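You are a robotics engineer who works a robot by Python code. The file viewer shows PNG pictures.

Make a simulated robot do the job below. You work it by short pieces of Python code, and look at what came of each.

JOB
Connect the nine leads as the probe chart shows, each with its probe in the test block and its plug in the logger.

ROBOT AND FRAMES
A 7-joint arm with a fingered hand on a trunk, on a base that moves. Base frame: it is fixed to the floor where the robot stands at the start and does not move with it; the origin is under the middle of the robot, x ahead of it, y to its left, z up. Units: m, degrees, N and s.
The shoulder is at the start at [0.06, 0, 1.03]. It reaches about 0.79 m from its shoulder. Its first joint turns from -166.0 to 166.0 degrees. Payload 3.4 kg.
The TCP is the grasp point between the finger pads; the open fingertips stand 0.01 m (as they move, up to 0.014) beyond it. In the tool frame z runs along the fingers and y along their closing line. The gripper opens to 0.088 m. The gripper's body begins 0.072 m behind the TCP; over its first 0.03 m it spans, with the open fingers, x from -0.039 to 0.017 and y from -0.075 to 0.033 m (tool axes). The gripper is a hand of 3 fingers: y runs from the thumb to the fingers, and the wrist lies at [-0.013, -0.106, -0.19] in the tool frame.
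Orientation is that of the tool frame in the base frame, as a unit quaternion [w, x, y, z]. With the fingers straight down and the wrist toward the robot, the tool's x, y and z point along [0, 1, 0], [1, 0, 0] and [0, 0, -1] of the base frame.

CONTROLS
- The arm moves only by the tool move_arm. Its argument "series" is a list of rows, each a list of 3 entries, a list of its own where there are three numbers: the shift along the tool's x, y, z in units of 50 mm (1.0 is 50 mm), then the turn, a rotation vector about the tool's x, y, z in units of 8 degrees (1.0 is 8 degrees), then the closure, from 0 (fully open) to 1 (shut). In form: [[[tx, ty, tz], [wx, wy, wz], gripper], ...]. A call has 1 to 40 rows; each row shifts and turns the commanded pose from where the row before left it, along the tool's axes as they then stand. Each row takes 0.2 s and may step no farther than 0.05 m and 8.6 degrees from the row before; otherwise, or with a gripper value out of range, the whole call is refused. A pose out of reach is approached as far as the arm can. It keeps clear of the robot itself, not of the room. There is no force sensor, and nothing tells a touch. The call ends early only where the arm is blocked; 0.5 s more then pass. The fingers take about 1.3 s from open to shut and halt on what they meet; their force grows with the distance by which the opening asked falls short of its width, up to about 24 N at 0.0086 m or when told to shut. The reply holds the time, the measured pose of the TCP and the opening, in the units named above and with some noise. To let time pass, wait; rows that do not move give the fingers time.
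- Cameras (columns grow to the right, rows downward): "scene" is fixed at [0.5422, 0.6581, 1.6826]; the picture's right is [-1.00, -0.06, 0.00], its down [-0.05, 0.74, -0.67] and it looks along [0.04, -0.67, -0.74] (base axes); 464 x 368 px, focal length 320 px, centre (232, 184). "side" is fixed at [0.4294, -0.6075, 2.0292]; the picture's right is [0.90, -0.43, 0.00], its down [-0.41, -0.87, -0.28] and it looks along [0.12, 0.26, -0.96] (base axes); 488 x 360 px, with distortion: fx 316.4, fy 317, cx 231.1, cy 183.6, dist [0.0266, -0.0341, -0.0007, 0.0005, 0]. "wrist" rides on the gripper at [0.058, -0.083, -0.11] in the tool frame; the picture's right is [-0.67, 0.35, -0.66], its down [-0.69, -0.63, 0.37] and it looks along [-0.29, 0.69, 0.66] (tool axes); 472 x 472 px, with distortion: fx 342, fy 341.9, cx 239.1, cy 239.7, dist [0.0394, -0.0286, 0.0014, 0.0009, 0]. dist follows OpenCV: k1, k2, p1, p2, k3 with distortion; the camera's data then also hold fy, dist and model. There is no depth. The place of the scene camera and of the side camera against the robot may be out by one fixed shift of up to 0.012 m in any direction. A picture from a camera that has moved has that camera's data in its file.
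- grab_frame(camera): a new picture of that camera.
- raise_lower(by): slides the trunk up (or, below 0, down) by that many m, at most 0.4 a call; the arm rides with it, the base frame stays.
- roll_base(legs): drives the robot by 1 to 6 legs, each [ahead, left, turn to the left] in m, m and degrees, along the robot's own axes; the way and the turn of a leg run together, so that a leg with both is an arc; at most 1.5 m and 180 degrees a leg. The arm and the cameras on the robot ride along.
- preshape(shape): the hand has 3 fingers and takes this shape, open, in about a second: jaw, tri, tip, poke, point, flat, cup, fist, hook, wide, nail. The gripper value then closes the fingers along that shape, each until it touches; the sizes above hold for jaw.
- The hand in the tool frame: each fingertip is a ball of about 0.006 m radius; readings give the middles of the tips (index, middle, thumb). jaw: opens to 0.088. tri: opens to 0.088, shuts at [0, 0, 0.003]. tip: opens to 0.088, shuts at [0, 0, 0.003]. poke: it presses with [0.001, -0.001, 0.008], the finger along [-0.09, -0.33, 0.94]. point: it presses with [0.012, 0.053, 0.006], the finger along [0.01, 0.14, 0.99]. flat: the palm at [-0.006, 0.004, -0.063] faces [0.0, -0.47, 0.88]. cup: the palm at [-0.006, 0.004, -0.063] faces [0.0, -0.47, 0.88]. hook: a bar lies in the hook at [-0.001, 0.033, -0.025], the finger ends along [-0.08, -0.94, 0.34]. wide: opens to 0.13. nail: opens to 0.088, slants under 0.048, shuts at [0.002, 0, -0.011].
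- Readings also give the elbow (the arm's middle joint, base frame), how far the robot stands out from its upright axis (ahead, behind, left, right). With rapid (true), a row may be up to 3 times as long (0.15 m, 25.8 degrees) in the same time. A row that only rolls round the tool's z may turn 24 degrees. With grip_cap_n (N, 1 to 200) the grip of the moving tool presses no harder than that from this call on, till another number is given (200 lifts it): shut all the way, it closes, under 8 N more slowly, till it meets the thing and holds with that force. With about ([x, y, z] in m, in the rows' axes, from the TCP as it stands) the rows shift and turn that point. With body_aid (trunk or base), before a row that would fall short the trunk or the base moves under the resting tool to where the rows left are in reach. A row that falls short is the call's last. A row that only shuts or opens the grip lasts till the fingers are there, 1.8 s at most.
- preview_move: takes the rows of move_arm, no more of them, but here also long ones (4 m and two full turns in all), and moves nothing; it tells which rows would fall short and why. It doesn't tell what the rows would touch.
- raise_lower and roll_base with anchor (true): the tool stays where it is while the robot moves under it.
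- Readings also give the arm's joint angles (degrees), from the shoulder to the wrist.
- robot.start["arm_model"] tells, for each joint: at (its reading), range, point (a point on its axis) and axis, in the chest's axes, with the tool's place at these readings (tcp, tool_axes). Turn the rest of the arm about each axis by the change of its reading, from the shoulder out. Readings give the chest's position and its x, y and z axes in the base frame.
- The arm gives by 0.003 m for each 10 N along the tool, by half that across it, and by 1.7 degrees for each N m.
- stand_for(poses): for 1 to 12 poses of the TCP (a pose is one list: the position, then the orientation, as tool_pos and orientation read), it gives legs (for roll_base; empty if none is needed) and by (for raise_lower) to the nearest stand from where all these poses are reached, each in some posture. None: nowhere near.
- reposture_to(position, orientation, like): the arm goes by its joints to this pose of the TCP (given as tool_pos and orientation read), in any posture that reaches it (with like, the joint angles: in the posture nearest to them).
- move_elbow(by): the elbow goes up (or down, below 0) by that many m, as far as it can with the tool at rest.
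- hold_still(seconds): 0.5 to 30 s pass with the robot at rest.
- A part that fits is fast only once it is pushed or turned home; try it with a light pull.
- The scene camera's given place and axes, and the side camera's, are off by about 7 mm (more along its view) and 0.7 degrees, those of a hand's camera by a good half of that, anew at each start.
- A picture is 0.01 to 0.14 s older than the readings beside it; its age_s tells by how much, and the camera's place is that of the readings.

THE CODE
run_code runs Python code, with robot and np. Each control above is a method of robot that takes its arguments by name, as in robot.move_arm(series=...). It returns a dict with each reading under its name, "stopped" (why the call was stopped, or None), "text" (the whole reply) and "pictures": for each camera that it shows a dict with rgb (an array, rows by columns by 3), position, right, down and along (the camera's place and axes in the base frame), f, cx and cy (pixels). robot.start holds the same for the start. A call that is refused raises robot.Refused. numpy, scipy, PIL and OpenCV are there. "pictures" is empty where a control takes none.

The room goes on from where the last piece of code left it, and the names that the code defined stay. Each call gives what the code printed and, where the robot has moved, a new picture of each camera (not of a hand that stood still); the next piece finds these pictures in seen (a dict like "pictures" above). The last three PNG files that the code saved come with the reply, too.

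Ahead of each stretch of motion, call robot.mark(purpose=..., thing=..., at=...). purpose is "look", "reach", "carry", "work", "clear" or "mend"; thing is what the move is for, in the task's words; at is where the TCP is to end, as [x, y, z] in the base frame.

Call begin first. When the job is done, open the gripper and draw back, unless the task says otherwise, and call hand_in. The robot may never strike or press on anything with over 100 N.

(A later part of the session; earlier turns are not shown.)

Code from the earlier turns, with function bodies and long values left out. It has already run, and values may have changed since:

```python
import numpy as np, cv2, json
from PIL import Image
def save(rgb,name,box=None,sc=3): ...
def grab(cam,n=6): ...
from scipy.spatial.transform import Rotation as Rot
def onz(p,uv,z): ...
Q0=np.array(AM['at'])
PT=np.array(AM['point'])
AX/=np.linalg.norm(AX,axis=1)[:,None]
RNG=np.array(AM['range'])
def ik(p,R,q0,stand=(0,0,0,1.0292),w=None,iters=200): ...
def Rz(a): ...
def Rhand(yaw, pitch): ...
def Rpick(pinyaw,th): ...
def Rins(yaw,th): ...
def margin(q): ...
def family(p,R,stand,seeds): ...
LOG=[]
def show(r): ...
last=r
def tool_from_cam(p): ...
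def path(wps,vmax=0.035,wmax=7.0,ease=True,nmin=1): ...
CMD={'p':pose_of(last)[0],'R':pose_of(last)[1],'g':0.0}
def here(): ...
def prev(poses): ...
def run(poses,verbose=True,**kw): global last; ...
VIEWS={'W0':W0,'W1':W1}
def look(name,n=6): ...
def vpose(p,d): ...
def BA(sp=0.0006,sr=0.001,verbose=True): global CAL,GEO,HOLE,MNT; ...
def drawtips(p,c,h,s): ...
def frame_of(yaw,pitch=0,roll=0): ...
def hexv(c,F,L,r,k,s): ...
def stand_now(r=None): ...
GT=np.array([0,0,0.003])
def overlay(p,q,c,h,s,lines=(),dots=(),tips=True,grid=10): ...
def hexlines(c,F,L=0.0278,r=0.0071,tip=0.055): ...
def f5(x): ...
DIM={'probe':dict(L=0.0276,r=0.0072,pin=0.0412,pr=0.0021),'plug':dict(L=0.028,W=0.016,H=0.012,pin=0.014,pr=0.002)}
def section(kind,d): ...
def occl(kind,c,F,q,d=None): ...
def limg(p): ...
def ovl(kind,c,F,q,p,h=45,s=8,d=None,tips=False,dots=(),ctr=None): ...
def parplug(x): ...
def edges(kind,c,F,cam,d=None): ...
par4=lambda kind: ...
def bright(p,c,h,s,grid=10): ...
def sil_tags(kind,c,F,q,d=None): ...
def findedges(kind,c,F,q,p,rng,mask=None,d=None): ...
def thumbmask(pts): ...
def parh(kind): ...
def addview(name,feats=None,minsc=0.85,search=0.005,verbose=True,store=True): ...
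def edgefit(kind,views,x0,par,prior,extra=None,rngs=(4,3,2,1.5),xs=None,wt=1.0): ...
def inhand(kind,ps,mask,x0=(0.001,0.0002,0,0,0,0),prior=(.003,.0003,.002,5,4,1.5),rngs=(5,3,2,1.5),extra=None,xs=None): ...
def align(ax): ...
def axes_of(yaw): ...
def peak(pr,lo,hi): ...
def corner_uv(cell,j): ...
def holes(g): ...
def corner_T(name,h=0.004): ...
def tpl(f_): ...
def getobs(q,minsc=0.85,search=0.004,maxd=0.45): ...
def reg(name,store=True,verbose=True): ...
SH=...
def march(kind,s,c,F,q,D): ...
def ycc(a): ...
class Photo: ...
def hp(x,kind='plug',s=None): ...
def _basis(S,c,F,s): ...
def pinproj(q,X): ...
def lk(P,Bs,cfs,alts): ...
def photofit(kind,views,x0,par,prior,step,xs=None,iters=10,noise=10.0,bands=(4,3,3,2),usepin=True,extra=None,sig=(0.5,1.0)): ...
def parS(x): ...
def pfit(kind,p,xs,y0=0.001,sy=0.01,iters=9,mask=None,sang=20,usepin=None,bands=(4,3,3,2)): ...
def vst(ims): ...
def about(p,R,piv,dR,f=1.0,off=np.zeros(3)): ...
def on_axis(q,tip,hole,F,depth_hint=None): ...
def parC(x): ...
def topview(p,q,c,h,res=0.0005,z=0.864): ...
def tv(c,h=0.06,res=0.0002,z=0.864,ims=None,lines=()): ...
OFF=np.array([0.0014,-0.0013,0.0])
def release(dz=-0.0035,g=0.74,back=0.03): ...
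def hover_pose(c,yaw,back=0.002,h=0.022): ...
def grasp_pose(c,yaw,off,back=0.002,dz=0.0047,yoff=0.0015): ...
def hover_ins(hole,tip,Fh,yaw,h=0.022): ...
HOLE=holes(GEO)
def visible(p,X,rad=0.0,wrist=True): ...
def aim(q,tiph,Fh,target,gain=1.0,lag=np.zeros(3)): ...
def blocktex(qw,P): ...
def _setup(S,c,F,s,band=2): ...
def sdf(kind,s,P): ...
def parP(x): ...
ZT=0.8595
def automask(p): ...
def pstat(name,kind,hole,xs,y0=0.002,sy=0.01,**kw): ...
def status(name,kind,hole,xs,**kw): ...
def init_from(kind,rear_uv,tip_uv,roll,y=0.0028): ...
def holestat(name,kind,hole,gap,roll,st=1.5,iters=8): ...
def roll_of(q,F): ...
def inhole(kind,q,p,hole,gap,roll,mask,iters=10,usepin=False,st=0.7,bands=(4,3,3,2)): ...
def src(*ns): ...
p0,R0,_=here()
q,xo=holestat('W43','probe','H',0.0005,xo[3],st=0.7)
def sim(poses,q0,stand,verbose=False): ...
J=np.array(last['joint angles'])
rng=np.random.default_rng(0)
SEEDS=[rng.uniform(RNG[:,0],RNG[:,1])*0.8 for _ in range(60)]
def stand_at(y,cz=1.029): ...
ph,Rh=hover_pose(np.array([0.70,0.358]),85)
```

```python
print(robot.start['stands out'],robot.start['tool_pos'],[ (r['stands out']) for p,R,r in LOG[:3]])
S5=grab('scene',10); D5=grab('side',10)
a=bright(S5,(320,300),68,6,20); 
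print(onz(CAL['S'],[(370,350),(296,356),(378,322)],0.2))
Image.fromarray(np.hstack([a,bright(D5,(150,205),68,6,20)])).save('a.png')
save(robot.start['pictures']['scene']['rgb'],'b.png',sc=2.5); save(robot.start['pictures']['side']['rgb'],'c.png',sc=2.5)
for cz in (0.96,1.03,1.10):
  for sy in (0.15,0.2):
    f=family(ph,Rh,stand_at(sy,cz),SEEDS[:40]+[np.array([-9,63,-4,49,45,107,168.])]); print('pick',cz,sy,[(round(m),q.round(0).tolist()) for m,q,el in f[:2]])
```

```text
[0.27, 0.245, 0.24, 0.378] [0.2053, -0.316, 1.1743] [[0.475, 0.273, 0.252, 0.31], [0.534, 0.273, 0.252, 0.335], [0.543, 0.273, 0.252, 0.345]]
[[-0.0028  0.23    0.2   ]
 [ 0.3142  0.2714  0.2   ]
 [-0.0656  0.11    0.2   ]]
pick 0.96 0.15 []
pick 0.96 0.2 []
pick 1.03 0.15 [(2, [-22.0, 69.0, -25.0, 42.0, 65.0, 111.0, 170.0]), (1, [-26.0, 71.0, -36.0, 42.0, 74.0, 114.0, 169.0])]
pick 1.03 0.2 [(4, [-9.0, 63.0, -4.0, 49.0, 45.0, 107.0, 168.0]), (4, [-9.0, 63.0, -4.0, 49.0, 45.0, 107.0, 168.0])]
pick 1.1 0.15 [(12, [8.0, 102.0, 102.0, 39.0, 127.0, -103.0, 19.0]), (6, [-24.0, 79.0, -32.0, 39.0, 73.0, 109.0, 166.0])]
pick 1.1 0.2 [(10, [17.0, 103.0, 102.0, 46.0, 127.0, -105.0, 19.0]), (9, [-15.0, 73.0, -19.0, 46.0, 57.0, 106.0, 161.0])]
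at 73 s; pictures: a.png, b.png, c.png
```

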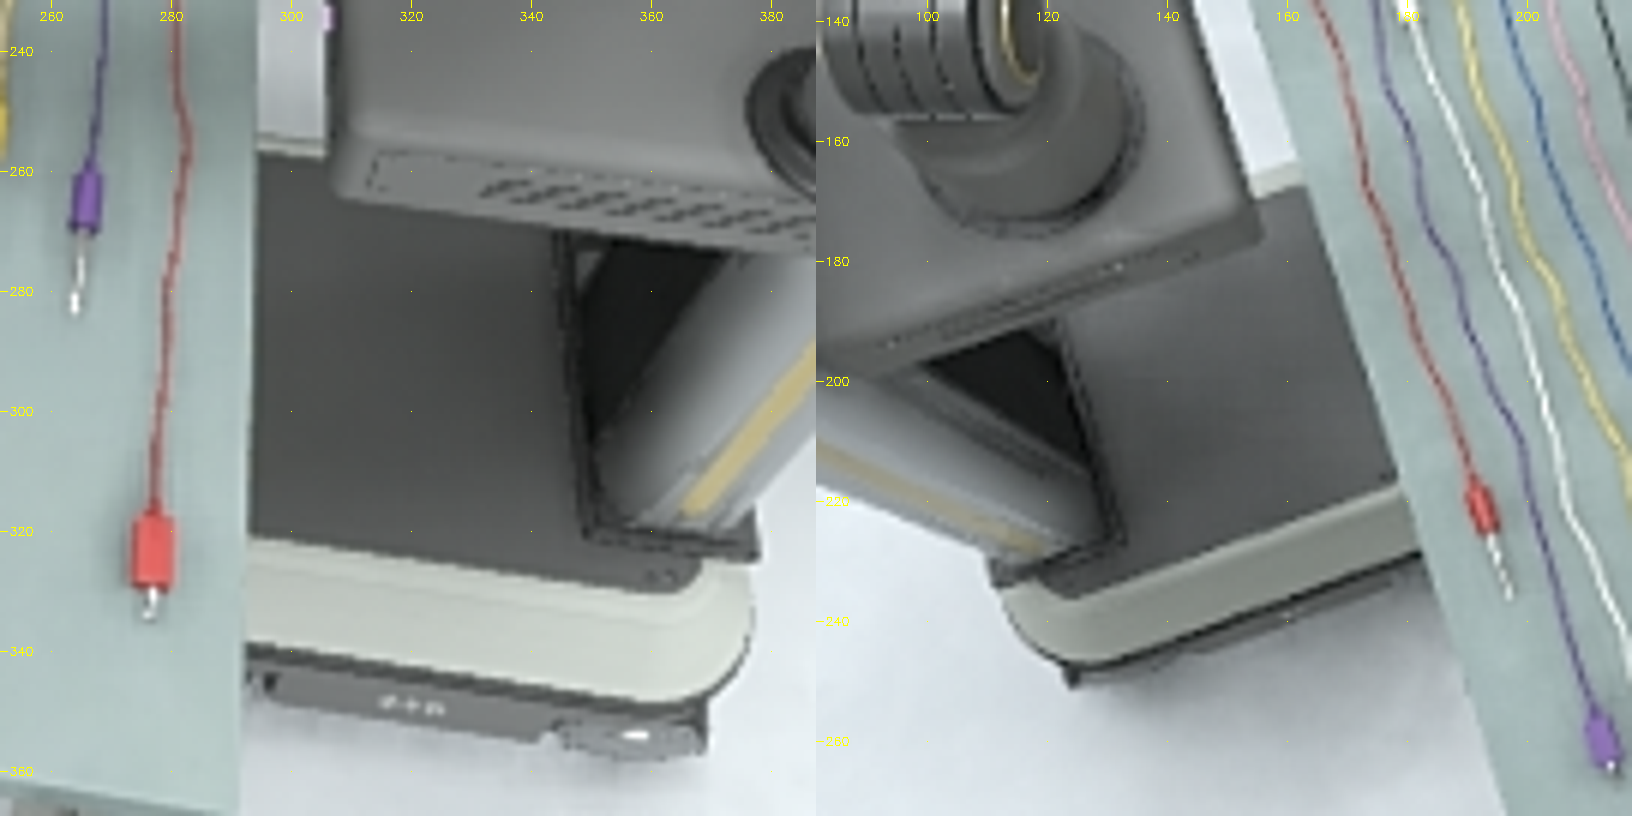

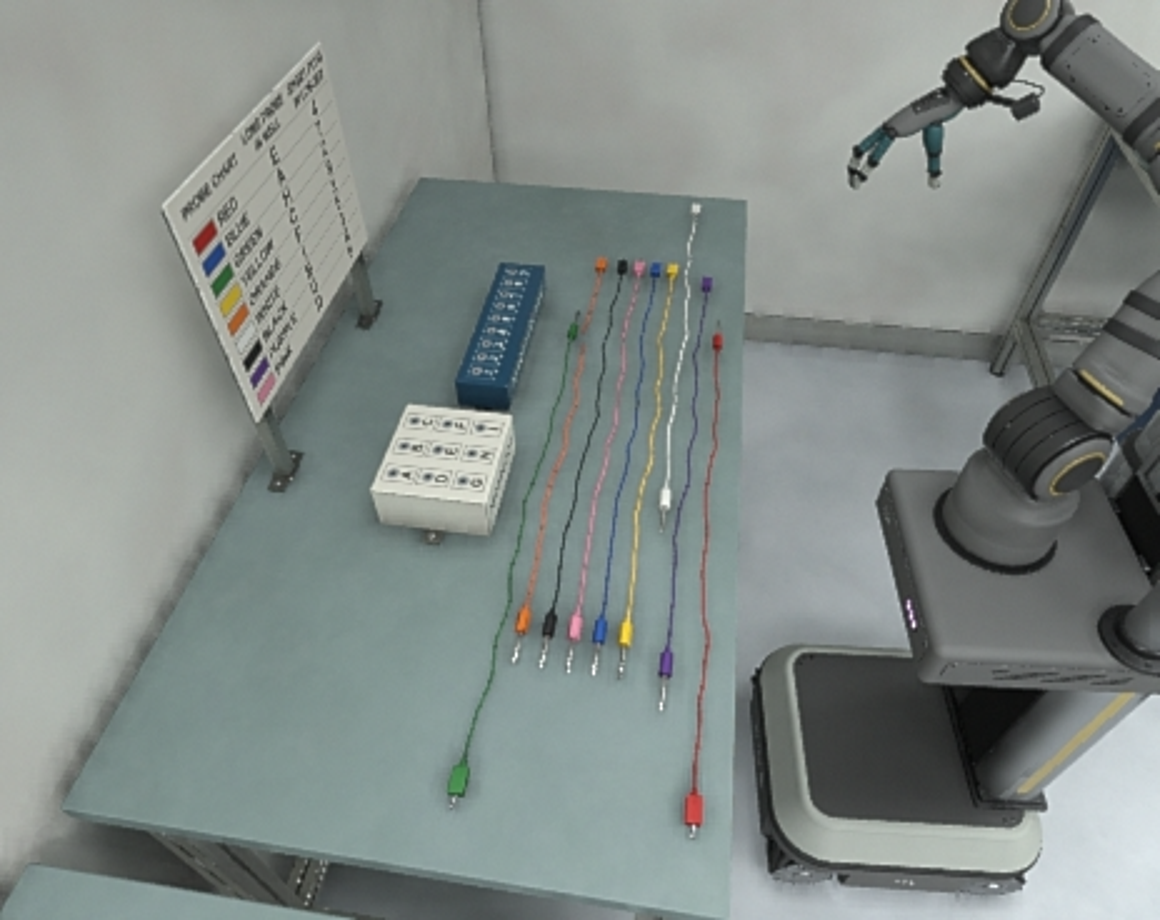

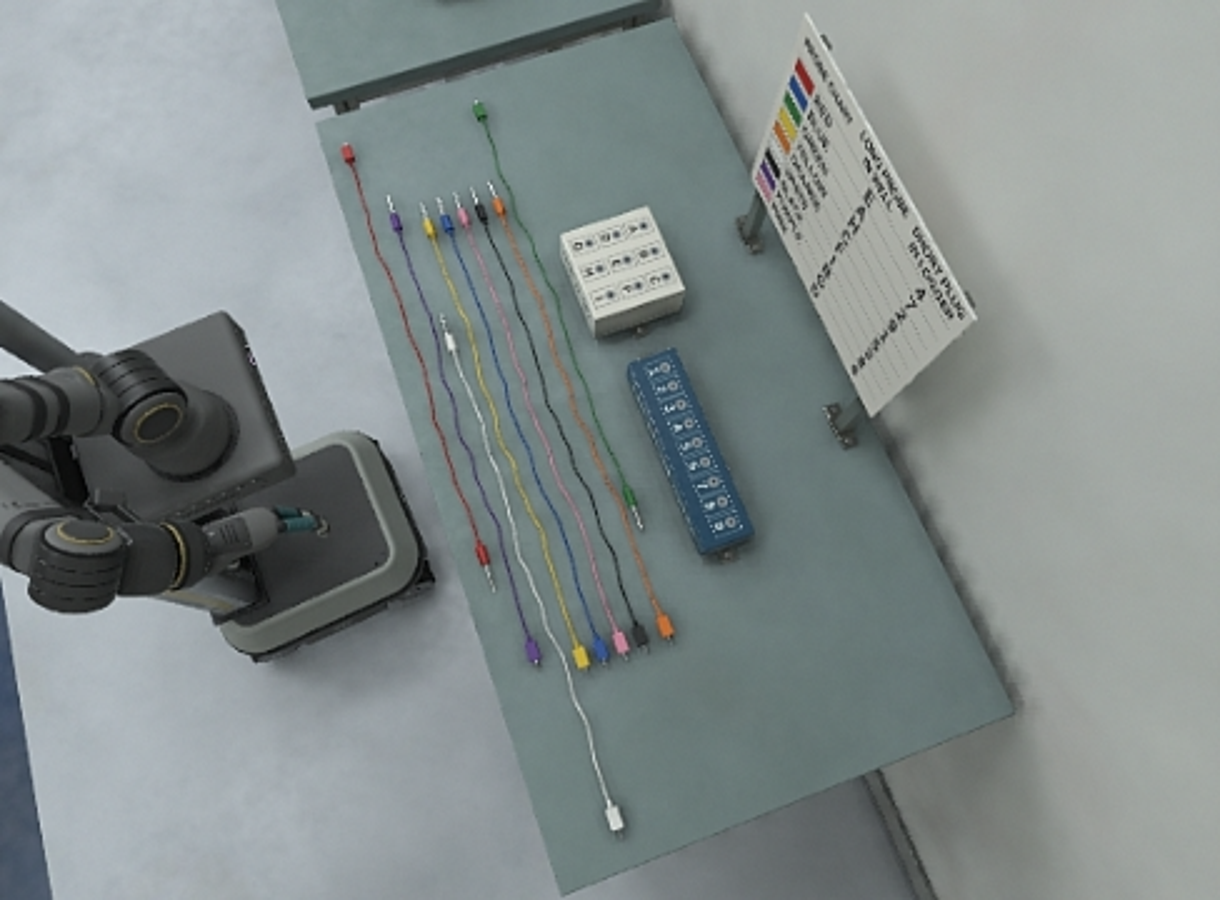

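```python
S0=robot.start['pictures']['scene']; 
def br(p,box,sc,gam=0.6):
    a=p['f32'] if 'f32' in p else p['rgb'].astype(float)
    a=a[box[1]:box[3],box[0]:box[2]]; a=np.clip((a/np.percentile(a,99))**gam*255,0,255).astype(np.uint8)
    return cv2.resize(a,None,fx=sc,fy=sc,interpolation=cv2.INTER_CUBIC)
Image.fromarray(br(S5,(0,310,310,368),5)).save('a.png')
Image.fromarray(np.hstack([br(VIEWS[n],(0,0,472,472),1.6) for n in('W0','W1')])).save('b.png')
print(onz(CAL['S'],[(291,367),(26,322),(299,81),(168,71)],ZT)); print(onz(CAL['D'],np.array([(316,124),(674,19),(563,895),(1014,713)])/2.5,ZT))
print(VIEWS['W0']['position'],VIEWS['W1']['position'])
```

```text
[[ 0.4319  0.4676  0.8595]
 [ 1.097   0.4037  0.8595]
 [ 0.3098 -0.8076  0.8595]
 [ 0.9826 -0.8775  0.8595]]
[[ 0.4328  0.4567  0.8595]
 [ 1.1061  0.3963  0.8595]
 [ 0.3161 -0.8245  0.8595]
 [ 0.9843 -0.886   0.8595]]
[ 0.1227 -0.2588  1.2841] [ 0.2646 -0.2723  1.2841]
at 73 s; pictures: a.png, b.png
```

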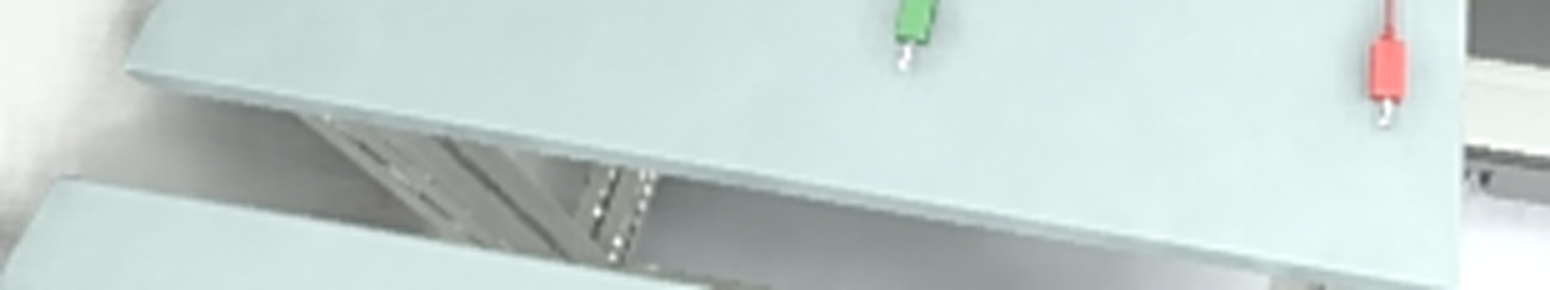

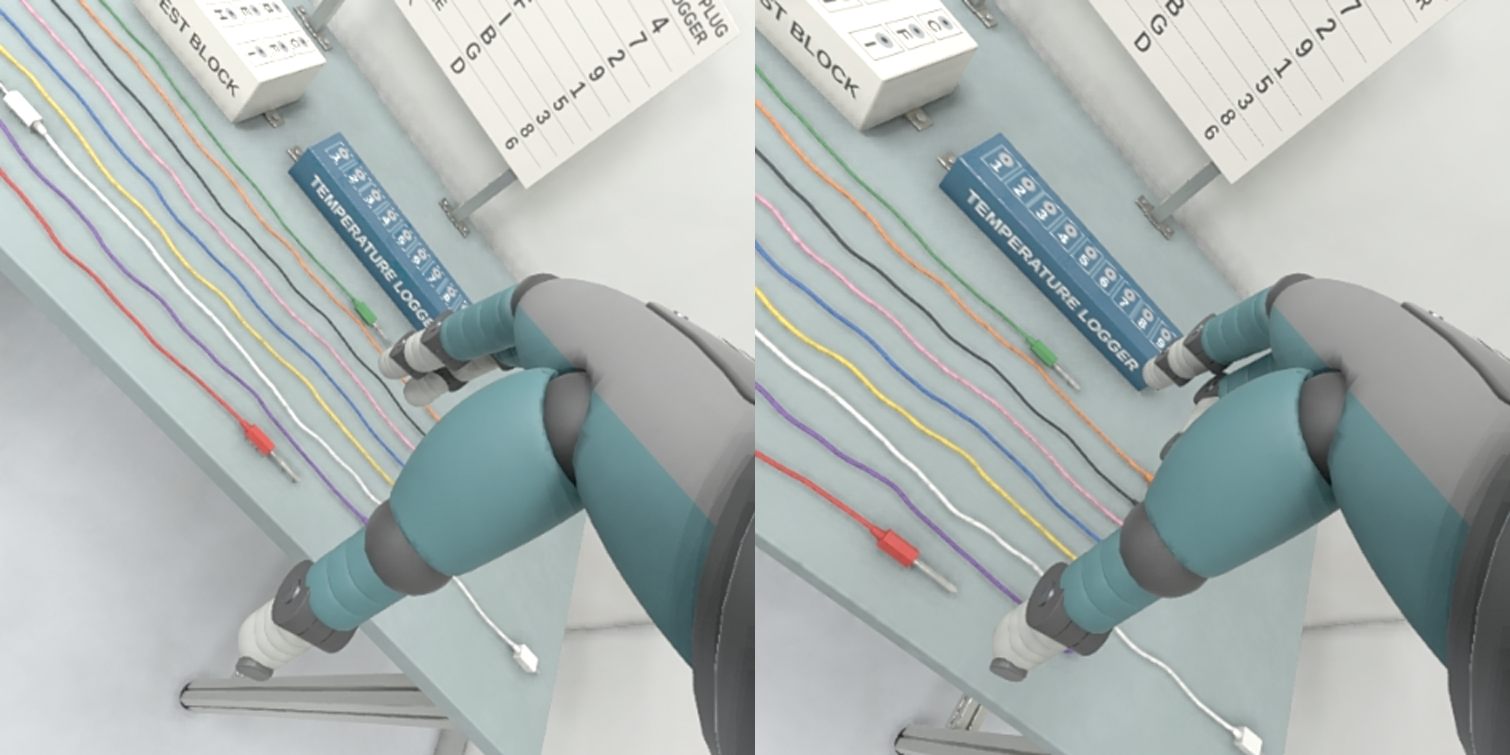

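```python
q0_=CAL.get('W0',VIEWS['W0']); q1_=CAL.get('W1',VIEWS['W1'])
a=onz(q0_,np.array([(183,697),(192,682),(190,710)])/1.6,0.01); b=onz(q1_,[((898-755)/1.6,740/1.6)],0.01); print(a,b)
Rt=Rz(-5.25)[:2,:2]; cr=np.array([0.313,-0.816]); cl=np.array([0.432,0.462])
print('inset',(a[:,:2]-cr)@Rt,(b[:,:2]-cr)@Rt)
print('base in table axes from left corner',(np.array([0.1619,-0.0047])-cl)@Rt)
Image.fromarray(br(VIEWS['W0'],(100,400,320,472),6)).save('a.png')
```

```text
[[ 0.3624 -0.764   0.01  ]
 [ 0.3936 -0.7644  0.01  ]
 [ 0.3505 -0.7924  0.01  ]] [[ 0.3697 -0.7584  0.01  ]]
inset [[0.0445 0.0563]
 [0.0755 0.0587]
 [0.0352 0.027 ]] [[0.0512 0.0626]]
base in table axes from left corner [-0.2263 -0.4895]
at 73 s; pictures: a.png
```

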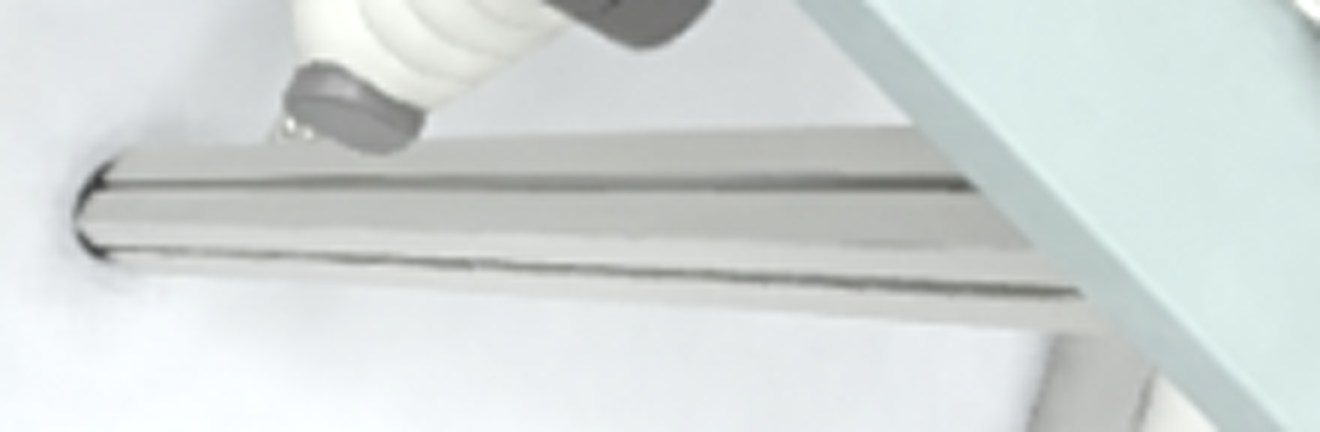

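```python
p0,R0,_=here()
robot.mark(purpose='work',thing='green probe in well H',at=[p0[0],p0[1],0.9435])
run([(np.r_[p0[:2],0.947],R0,1.0),(np.r_[p0[:2],0.9435],R0,1.0)])
p0,R0,_=here(); pb=p0-R0[:,2]*0.045
robot.mark(purpose='clear',thing='green probe in well H',at=list(pb))
run([(p0,R0,0.74)]+path([(p0,R0,0.74),(pb,R0,0.74)],vmax=0.025))
q,xo=holestat('W44','probe','H',0.0005,xo[3],st=0.7)
```

```text
[2 rows] t=73.8 stop=None pos=[ 0.7378 -0.0393  0.9475] err_mm=[ 1.  -1.8  4. ] err_deg=[-0.06 -0.12  0.05] gap=0.0096 J=[-70.6, 56.5, -70.8, 98.3, -3.5, 41.1, 141.2] cz=1.0293
[4 rows] t=76.0 stop=None pos=[ 0.7083 -0.0294  0.9742] err_mm=[ 1.7 -1.7 -1.1] err_deg=[ 0.09 -0.15 -0.01] gap=0.0252 J=[-79.8, 51.8, -76.8, 104.8, -5.6, 43.1, 140.6] cz=1.0291
W44 cam in tool [ 0.0584 -0.0835 -0.1104] rot diff [ 0.22  0.17 -0.05]
 tp-cmd [ 3.  -1.5 -0.1]
  try -0.1 1.34  try 0.0 1.33
 in hole: lateral [0.1 0.3] gap mm 0.0 +- 0.3 roll,tilt [-219.9    1.3    0.6] rms 1.33 centre in F0 [ 30.8   1.7 -31.8]
 thumb (array([-7, 13]), 0.87)
at 76 s; pictures: scene, wrist, side, a.png
```

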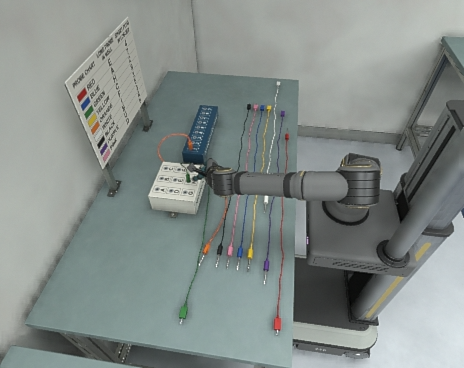

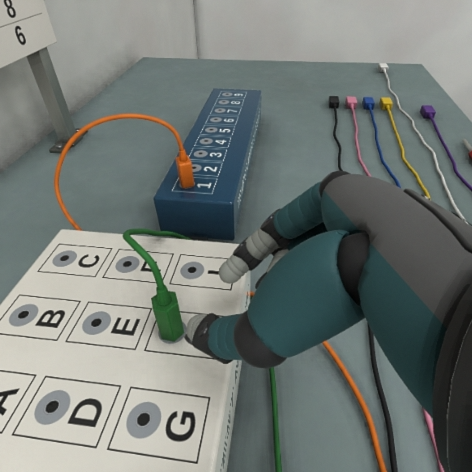

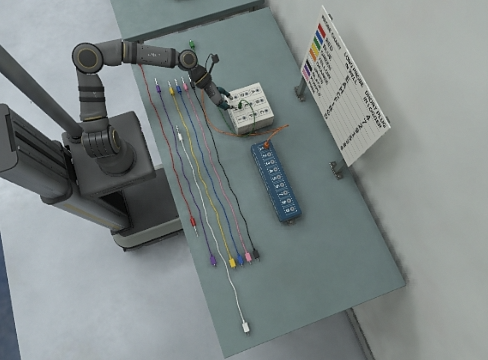

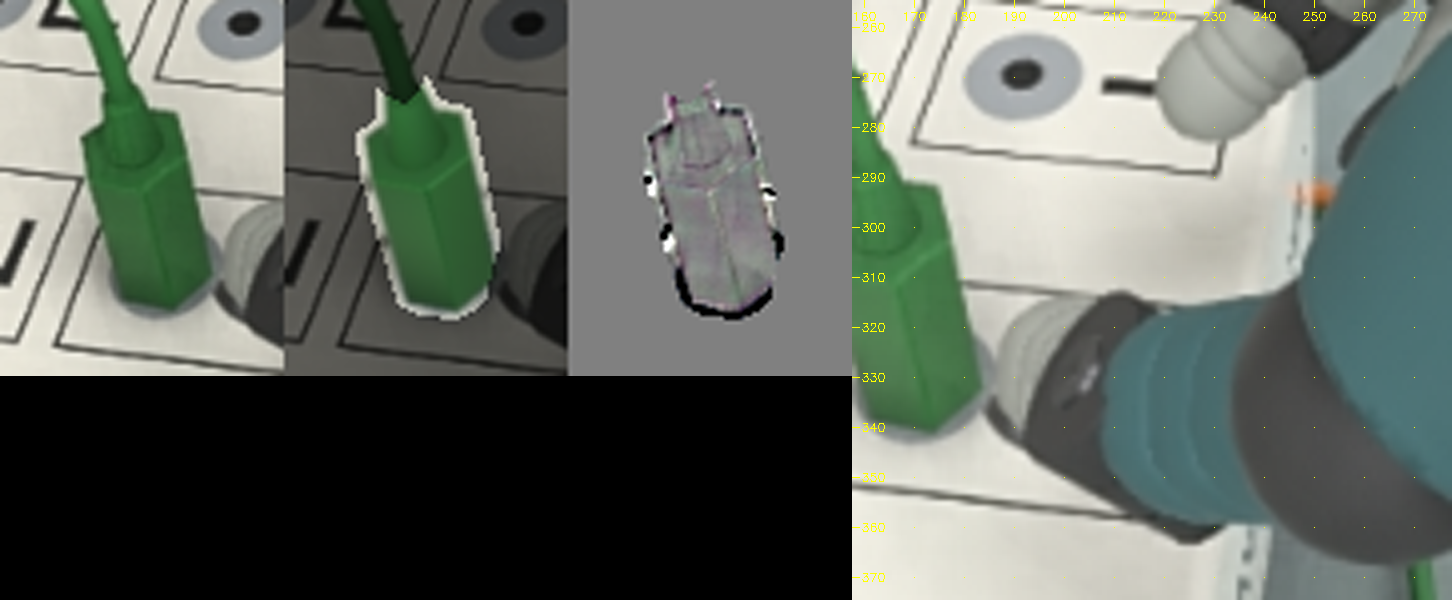

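```python
def camtool(n=6):
    T=[tool_from_cam(robot.grab_frame(camera='wrist')['pictures']['wrist']) for _ in range(n)]
    P=np.array([t[0] for t in T]); return P.mean(0),Rot.from_matrix([t[1] for t in T]).mean().as_matrix(),P.std(0)
def ride(*calls):
    global last
    a,Ra,sa=camtool()
    for f,kw in calls:
        r=f(**kw); last=r; show(r)
        if r['stopped']: print(r['text']); break
    b,Rb,sb=camtool()
    yaw=np.degrees(Rot.from_matrix(Rb@Ra.T).as_rotvec()); print('moved',(b-a).round(4),yaw.round(2),'sd',(sa*1000).round(2))
    dR=Rz(yaw[2]); CMD.update(p=b+dR@(CMD['p']-a),R=dR@CMD['R'])
    return r
S6=grab('scene',10); D6=grab('side',10)
Image.fromarray(tv((0.70,0.36),0.05,0.0002,0.866,(S6,D6))).save('a.png')
ph,Rh=hover_pose(np.array([0.70,0.358]),86)
robot.mark(purpose='reach',thing='green plug',at=list(ph))
r=ride((robot.raise_lower,dict(by=0.07)),(robot.roll_base,dict(legs=[[0,0.15,0]])))
print(CMD)
```

```text
None t 77.3 pos [0.7068, -0.0296, 1.0454] q [0.06, 0.912, -0.145, 0.378] gap 0.0252 
 J [-79.7, 51.9, -76.7, 104.8, -5.6, 43.2, 140.7] tips [[0.001, 0.0173, 0.0027], [-0.0083, -0.0027, -0.039], [0.0005, -0.0192, 0.0021]] chest [0.1647, -0.0016, 1.1006] base [0.1619, -0.0047, -5.1]
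None t 79.0 pos [0.7198, 0.1179, 1.045] q [0.06, 0.913, -0.146, 0.377] gap 0.0252 
 J [-79.7, 51.9, -76.7, 104.6, -5.6, 43.2, 140.6] tips [[0.001, 0.0173, 0.0027], [-0.0083, -0.0027, -0.039], [0.0005, -0.0192, 0.0021]] chest [0.1778, 0.1456, 1.0992] base [0.1781, 0.1405, -4.7]
moved [0.0129 0.1468 0.0694] [0.17 0.16 0.  ] sd [0. 0. 0.]
{'p': array([0.7195, 0.1191, 1.0447]), 'R': array([[ 0.6725, -0.309 ,  0.6725],
       [-0.2185, -0.9511, -0.2185],
       [ 0.7071,  0.    , -0.7071]]), 'g': 0.74}
at 79 s; pictures: scene, wrist, side, a.png
```

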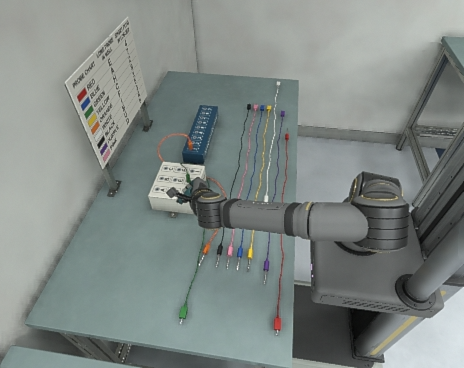

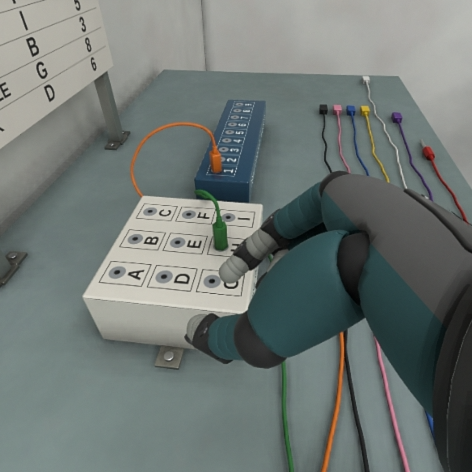

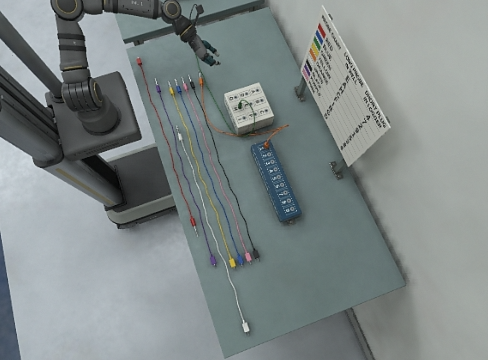

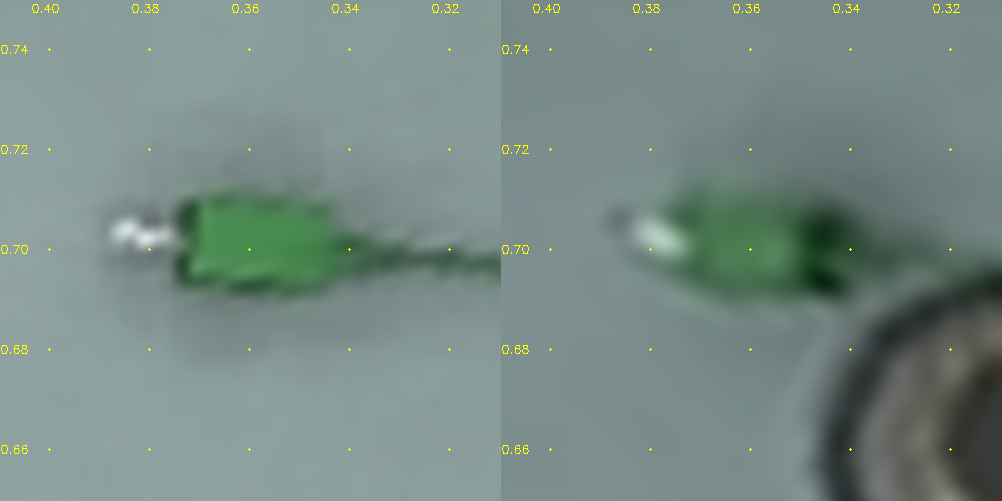

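```python
look('W45',8); q=reg('W45')
c=np.array([0.7012,0.3585]); yaw=85.5
ph,Rh=hover_pose(c,yaw)
ps=path([here(),(ph+[-0.003,-0.035,0.05],Rhand(-88,125),0.72),(ph,Rh,0.72)],vmax=0.04,wmax=8)
print(len(ps)); prev(ps)
def stand(): 
    return (last['chest position'][0],last['chest position'][1],last['robot x, y, heading'][2],last['chest position'][2])
sim(ps+[grasp_pose(c,yaw,OFF)+(0.7,)],last['joint angles'],stand(),True);
```

```text
W45 cam in tool [ 0.0584 -0.0829 -0.1088] rot diff [ 0.03 -0.01 -0.07]
W45 reg 6 feats {'A': 0.05, 'B': 0.08, 'C': 0.07, 'D': 0.11, 'E': 0.02, 'F': 0.02} d [1.6 0.1 0.9] [-0.02 -0.03  0.01] sd [0.4 0.6 0.7] tp-cmd [ 2.9 -1.6  0.7]
16
would fall short: row 14 (row 14: joint 6, 7 at its end (1 is at the shoulder); short by 0.013 m and 4.0 degrees; another posture of the arm reaches the last pose; with body_aid the robot looks for a place from which the rows are in reach)
fingertips at the last pose, as now bent (base frame): [[0.683, 0.353, 0.887], [0.701, 0.328, 0.923], [0.719, 0.35, 0.889]]
[0.717 0.123 1.045] [-79.  50. -76. 103.  -4.  48. 140.] 0.0 [0.33 0.33 1.26]
[0.713 0.133 1.043] [-74.  48. -73.  97.  -1.  56. 138.] 0.0 [0.34 0.32 1.27]
[0.709 0.144 1.041] [-70.  47. -69.  91.   2.  65. 137.] 0.0 [0.35 0.31 1.27]
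[0.706 0.156 1.037] [-64.  47. -66.  84.   7.  73. 136.] 0.0 [0.37 0.3  1.27]
[0.703 0.169 1.032] [-59.  48. -62.  78.  11.  81. 136.] 0.0 [0.38 0.29 1.26]
[0.701 0.183 1.026] [-54.  50. -59.  72.  16.  89. 138.] 0.0 [0.4  0.28 1.25]
[0.7   0.198 1.018] [-48.  52. -56.  65.  21.  96. 139.] 0.0 [0.42 0.27 1.24]
[0.698 0.214 1.01 ] [-43.  55. -52.  59.  27. 102. 142.] 0.0 [0.43 0.26 1.23]
[0.698 0.231 1.   ] [-38.  58. -49.  52.  32. 108. 146.] 0.0 [0.45 0.25 1.22]
[0.697 0.248 0.99 ] [-34.  61. -46.  46.  39. 112. 151.] 0.0 [0.46 0.24 1.2 ]
[0.697 0.265 0.978] [-28.  64. -38.  40.  42. 115. 158.] 0.0 [0.47 0.22 1.19]
[0.696 0.283 0.965] [-21.  67. -22.  35.  38. 115. 166.] 0.0 [0.48 0.2  1.17]
[0.696 0.301 0.952] [-17.  71. -14.  30.  40. 115. 172.] 0.7 [0.49 0.19 1.15]
[0.696 0.32  0.936] [-20.  75. -25.  31.  57. 115. 172.] 2.1 [0.49 0.19 1.14]
[0.698 0.341 0.906] [-19.  77. -22.  34.  61. 110. 170.] 0.0 [0.49 0.19 1.12]
[0.699 0.352 0.89 ] [-19.  79. -20.  35.  63. 107. 169.] 0.0 [0.49 0.19 1.12]
[0.701 0.356 0.866] [-18.  85. -20.  27.  63. 106. 171.] 0.0 [0.5  0.19 1.09]
at 79 s; pictures: scene, wrist, side
```

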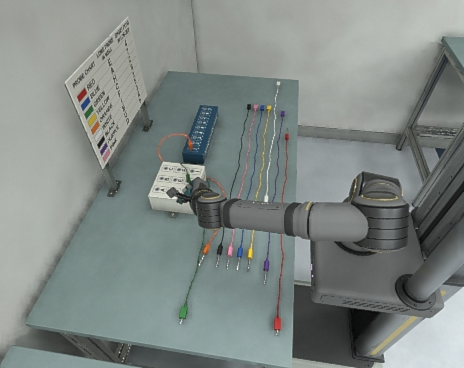

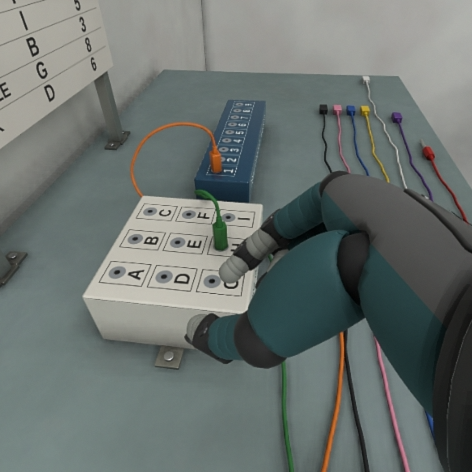

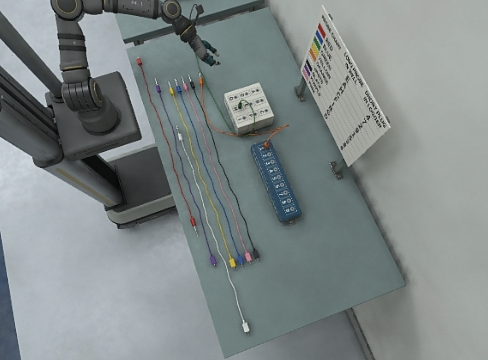

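```python
def best(p,R,st,seeds):
    o=[]
    for s in seeds:
        q,e,el=ik(p,R,s,st,iters=60)
        if e<5e-4: o.append((margin(q),q))
    o.sort(key=lambda a:-a[0]); return o[0] if o else (-99,np.zeros(7))
sds=[np.array([-19+k*-0.4,79+abs(k)*0.1,-20+-k,35,63+k,107,165.]) for k in (-20,-10,0,10,20,30,45)]
for dy in (-6,-3,0,4):
  for th in (35,40,45,50):
    Rg=Rpick(yaw+dy,th); G=np.r_[c,ZT+0.005]
    m,q=best(G-Rg@GT,Rg,stand(),sds); m2,q2=best(G-Rg@GT+[0,-0.004,0.024],Rg,stand(),sds)
    print(dy,th,round(m,1),q.round(0),round(m2,1),q2.round(0))
```

```text
-6 35 -99 [0. 0. 0. 0. 0. 0. 0.] -99 [0. 0. 0. 0. 0. 0. 0.]
-6 40 2.2 [-31.  84. -51.  42.  91. 109. 170.] 2.2 [-32.  80. -52.  44.  90. 111. 170.]
-6 45 6.5 [-28.  81. -40.  44.  83. 106. 165.] 6.4 [-28.  77. -41.  47.  83. 108. 166.]
-6 50 10.2 [-23.  79. -29.  45.  76. 103. 162.] 9.9 [-23.  75. -29.  48.  75. 105. 162.]
-3 35 -99 [0. 0. 0. 0. 0. 0. 0.] -99 [0. 0. 0. 0. 0. 0. 0.]
-3 40 0.9 [-29.  86. -51.  35.  90. 111. 171.] 1.4 [-30.  83. -52.  38.  90. 113. 171.]
-3 45 5.2 [-26.  84. -40.  37.  83. 108. 167.] 5.1 [-27.  80. -41.  40.  82. 110. 167.]
-3 50 8.6 [-21.  82. -28.  38.  75. 106. 163.] 7.9 [-22.  78. -29.  42.  74. 107. 163.]
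0 35 -99 [0. 0. 0. 0. 0. 0. 0.] -99 [0. 0. 0. 0. 0. 0. 0.]
0 40 -99 [0. 0. 0. 0. 0. 0. 0.] 0.0 [-27.  85. -51.  31.  89. 114. 172.]
0 45 2.4 [-24.  89. -49.  27.  92. 112. 170.] 3.0 [-22.  81. -30.  32.  72. 110. 169.]
0 50 5.7 [-19.  87. -28.  28.  75. 109. 166.] 5.9 [-17.  80. -19.  34.  65. 107. 166.]
4 35 -99 [0. 0. 0. 0. 0. 0. 0.] -99 [0. 0. 0. 0. 0. 0. 0.]
4 40 -99 [0. 0. 0. 0. 0. 0. 0.] -99 [0. 0. 0. 0. 0. 0. 0.]
4 45 -99 [0. 0. 0. 0. 0. 0. 0.] -99 [0. 0. 0. 0. 0. 0. 0.]
4 50 -99 [0. 0. 0. 0. 0. 0. 0.] -99 [0. 0. 0. 0. 0. 0. 0.]
at 79 s; pictures: none, as the robot has not moved
```

```python
ph,Rh=hover_pose(c,yaw-3.3)
pg,Rg=grasp_pose(c,yaw-3.3,OFF)
cands={}
for k,(w,Rw) in enumerate([((0.67,0.27,0.945),Rhand(-60,100)),((0.66,0.27,0.94),Rhand(-75,110)),((0.68,0.29,0.93),Rhand(-70,120)),((0.66,0.28,0.93),Rhand(-80,125)),((0.68,0.31,0.93),Rhand(-60,115))]):
    ps=path([here(),(np.array(w),Rw,0.72),(ph,Rh,0.72)],vmax=0.04,wmax=8); cands[k]=ps
    q_,w_,m_,_=sim(ps,last['joint angles'],stand()); print(k,len(ps),q_.round(0),round(w_*1000,1),round(m_,1)); prev(ps+[(pg,Rg,0.72)])
```

```text
0 16 [-19.  74. -16.  43.  59. 102. 168.] 0.0 0.0
every row is in reach
fingertips at the last pose, as now bent (base frame): [[0.685, 0.357, 0.864], [0.701, 0.332, 0.9], [0.72, 0.352, 0.865]]
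1 16 [-23.  76. -28.  43.  70. 105. 167.] 0.0 0.0
every row is in reach
fingertips at the last pose, as now bent (base frame): [[0.685, 0.358, 0.864], [0.701, 0.332, 0.9], [0.72, 0.353, 0.865]]
2 17 [-12.  74.   2.  43.  44.  97. 172.] 6.8 0.0
would fall short: row 12 (row 12: joint 6 at its end (1 is at the shoulder); short by 0.016 m and 7.0 degrees; another posture of the arm reaches the last pose; with body_aid the robot looks for a place from which the rows are in reach)
fingertips at the last pose, as now bent (base frame): [[0.685, 0.358, 0.864], [0.701, 0.332, 0.9], [0.721, 0.353, 0.865]]
3 16 [-22.  76. -25.  43.  68. 105. 167.] 0.0 0.0
every row is in reach
fingertips at the last pose, as now bent (base frame): [[0.685, 0.358, 0.864], [0.702, 0.332, 0.9], [0.721, 0.353, 0.866]]
4 17 [-14.  74.  -4.  43.  49.  99. 170.] 16.3 0.0
would fall short: row 10, 11 (row 10: joint 6 at its end (1 is at the shoulder); short by 0.014 m and 7.0 degrees; another posture of the arm reaches the last pose; with body_aid the robot looks for a place from which the rows are in reach)
fingertips at the last pose, as now bent (base frame): [[0.685, 0.358, 0.864], [0.701, 0.332, 0.9], [0.72, 0.353, 0.865]]
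at 79 s; pictures: scene, wrist, side
```

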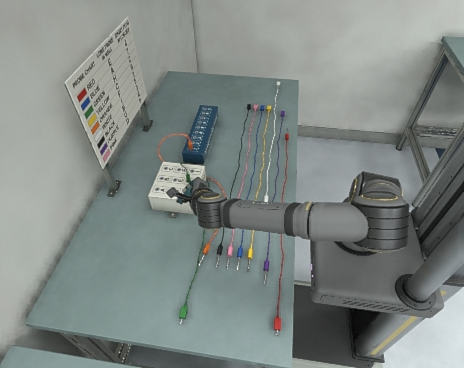

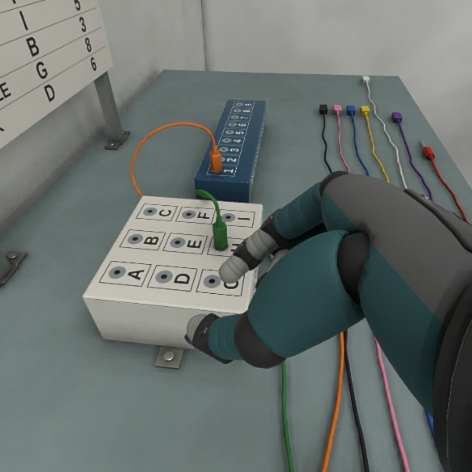

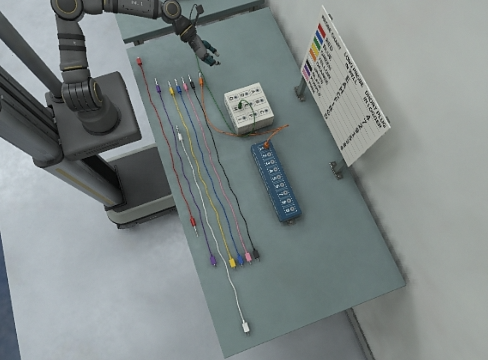

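```python
Rt3=Rz(-5.25)
def boxd(X,c,h):
    d=np.abs((X-c)@Rt3)-h; return np.linalg.norm(np.maximum(d,0),axis=-1)+np.minimum(d.max(-1),0)
BOXES={'block':(np.r_[HOLE['E'][:2]-Rt3[:2,0]*0.008,(ZT+0.9283)/2],np.array([0.082,0.082,(0.9283-ZT)/2])),
       'logger':(np.r_[HOLE['5'][:2]-Rt3[:2,0]*0.008,(ZT+0.9085)/2],np.array([0.037,0.165,(0.9085-ZT)/2])),
       'chart':(np.array([0.97,-0.2,1.1]),np.array([0.03,0.3,0.25])),'table':(np.array([0.71,-0.21,ZT-0.02]),np.array([0.34,0.645,0.02]))}
FULL=['1','H']
SPH={'cam':([0.058,-0.083,-0.11],0.028),'wrist':([-0.013,-0.106,-0.19],0.055),'palm':([-0.005,-0.03,-0.09],0.032),'palm2':([-0.003,0.015,-0.072],0.022),'mid':([-0.011,0.025,-0.04],0.013),'mid2':([-0.008,0.005,-0.036],0.010),'thumb':([0,-0.034,-0.035],0.013),'thumb2':([0,-0.024,-0.015],0.009),'index':([0.004,0.033,-0.03],0.011),'tcp':([0,0,0.003],0.006)}
def clear(poses,skip=(),n=5):
    o=[]
    for k,(t,r) in SPH.items():
        X=np.array([p+R@np.array(t) for p,R,g in poses])
        for b,(c_,h) in BOXES.items():
            d=boxd(X,c_,h)-r; o.append((d.min(),k,b,int(d.argmin())))
        for h in FULL:
            if h in skip: continue
            Y=X-HOLE[h]; d=np.hypot(np.maximum(np.hypot(Y[:,0],Y[:,1])-0.009,0),np.maximum(Y[:,2]-0.03,0))-r
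            d=np.minimum(d,np.hypot(np.maximum(np.hypot(Y[:,0],Y[:,1])-0.003,0),np.maximum(Y[:,2]-0.06,0))-r); o.append((d.min(),k,h,int(d.argmin())))
    o.sort(); print('clear mm:',[(round(a*1000),b,c_,d) for a,b,c_,d in o[:n]])
clear(cands[1])
run(cands[1])
p=look('W46',10); q=reg('W46')
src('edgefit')
Image.fromarray(ovl('plug',np.r_[c,ZT+0.0065],frame_of(yaw),q,p,60,6)).save('a.png')
```

```text
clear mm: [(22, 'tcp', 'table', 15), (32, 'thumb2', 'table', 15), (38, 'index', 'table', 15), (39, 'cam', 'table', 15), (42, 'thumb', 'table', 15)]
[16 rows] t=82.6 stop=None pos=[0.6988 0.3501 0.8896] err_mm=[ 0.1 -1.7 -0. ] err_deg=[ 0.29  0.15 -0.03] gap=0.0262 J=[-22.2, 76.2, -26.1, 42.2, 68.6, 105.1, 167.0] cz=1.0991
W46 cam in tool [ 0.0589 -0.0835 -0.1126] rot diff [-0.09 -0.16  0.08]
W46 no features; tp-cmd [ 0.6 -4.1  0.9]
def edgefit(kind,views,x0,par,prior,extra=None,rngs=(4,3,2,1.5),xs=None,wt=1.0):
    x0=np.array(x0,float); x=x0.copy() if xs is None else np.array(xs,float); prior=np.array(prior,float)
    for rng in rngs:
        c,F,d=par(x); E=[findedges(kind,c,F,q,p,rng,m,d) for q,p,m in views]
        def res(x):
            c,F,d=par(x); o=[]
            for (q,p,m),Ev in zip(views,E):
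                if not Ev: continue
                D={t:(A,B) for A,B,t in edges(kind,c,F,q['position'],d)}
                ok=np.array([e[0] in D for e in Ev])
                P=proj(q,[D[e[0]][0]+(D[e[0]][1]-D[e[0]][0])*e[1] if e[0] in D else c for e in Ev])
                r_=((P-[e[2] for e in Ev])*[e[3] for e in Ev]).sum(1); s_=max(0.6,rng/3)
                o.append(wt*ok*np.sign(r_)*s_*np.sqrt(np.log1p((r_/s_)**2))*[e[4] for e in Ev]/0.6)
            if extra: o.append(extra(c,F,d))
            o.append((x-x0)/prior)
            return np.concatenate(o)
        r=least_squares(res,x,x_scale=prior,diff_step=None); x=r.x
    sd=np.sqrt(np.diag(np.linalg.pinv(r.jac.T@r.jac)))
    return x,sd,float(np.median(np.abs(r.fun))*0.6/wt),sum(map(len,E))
at 83 s; pictures: scene, wrist, side, a.png
```

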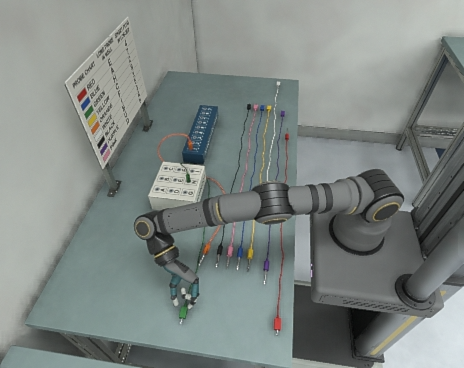

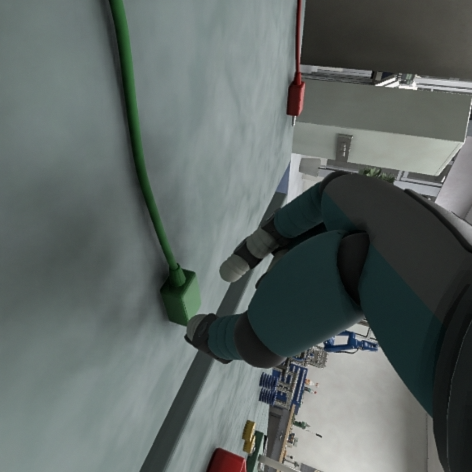

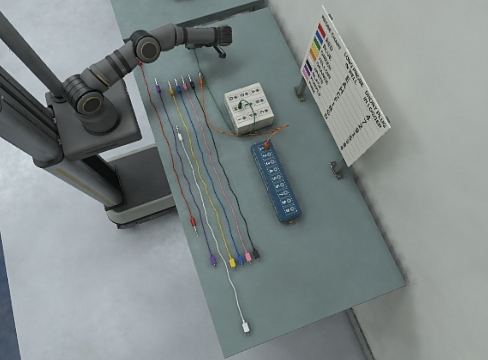

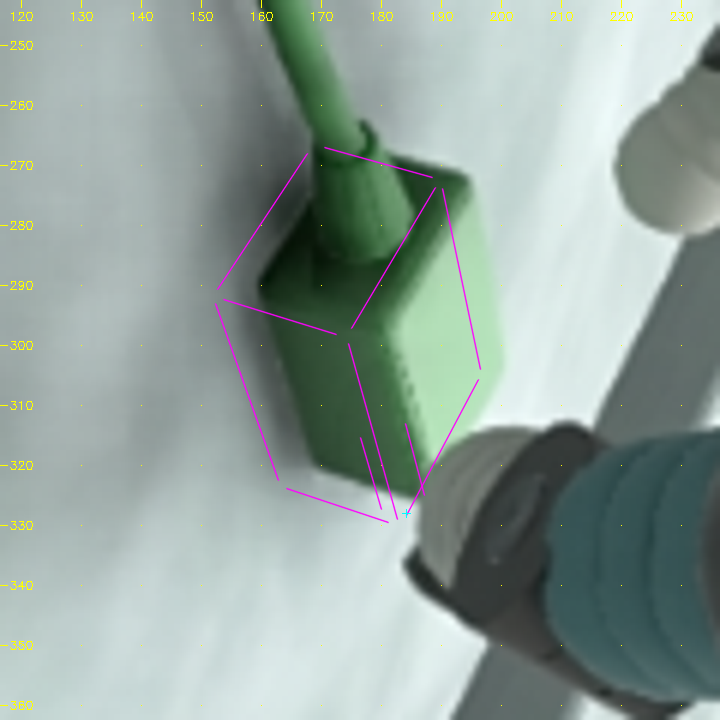

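```python
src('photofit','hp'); print(SH,DIM)
DIM['plug'].update({k:v for k,v in SH['plug'].items() if k in DIM['plug']}); print(DIM)
m=automask(p)
x,sd,e,n=edgefit('plug',[(q,p,m)],[c[0],c[1],ZT+0.0065,yaw],par4('plug'),[.003,.003,.002,5],rngs=(8,6,4,3,2,1.5)); print(x,sd,e,n)
Image.fromarray(ovl('plug',x[:3],frame_of(x[3]),q,p,45,7)).save('a.png')
```

```text
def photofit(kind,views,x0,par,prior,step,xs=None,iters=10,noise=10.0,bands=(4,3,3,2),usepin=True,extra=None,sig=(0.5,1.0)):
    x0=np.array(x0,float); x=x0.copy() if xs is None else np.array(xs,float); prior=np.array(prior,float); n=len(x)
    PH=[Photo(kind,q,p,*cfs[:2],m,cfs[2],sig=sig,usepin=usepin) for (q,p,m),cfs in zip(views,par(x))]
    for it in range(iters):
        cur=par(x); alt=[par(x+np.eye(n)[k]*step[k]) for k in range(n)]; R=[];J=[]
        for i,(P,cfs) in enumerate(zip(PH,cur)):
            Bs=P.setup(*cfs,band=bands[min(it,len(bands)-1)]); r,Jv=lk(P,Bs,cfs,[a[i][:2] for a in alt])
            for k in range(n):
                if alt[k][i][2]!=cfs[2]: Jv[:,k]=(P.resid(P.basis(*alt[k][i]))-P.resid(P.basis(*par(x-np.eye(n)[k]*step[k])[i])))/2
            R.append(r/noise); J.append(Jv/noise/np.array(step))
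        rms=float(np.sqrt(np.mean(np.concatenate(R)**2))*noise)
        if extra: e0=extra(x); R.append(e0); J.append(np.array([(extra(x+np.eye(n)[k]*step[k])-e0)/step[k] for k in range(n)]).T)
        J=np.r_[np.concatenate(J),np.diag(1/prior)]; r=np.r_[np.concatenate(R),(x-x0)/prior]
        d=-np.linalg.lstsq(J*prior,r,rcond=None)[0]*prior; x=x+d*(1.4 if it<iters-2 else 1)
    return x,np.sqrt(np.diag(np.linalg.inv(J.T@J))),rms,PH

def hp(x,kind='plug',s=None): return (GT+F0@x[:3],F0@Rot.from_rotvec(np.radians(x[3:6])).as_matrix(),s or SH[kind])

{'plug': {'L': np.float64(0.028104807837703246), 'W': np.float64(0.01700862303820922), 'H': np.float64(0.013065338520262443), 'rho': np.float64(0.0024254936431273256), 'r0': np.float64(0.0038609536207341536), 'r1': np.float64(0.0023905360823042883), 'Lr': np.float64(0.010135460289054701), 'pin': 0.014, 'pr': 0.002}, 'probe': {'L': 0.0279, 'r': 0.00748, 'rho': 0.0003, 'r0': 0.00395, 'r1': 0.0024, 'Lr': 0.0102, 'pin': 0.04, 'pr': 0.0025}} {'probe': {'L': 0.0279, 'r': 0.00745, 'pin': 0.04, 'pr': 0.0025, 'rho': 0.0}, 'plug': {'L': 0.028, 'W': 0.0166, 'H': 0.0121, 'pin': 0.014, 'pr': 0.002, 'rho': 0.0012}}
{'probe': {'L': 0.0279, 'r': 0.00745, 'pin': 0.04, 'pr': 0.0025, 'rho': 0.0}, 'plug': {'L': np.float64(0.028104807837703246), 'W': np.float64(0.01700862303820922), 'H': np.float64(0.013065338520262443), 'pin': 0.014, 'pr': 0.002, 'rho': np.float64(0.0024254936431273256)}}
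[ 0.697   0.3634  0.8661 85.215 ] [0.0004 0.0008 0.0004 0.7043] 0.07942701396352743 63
at 83 s; pictures: a.png
```

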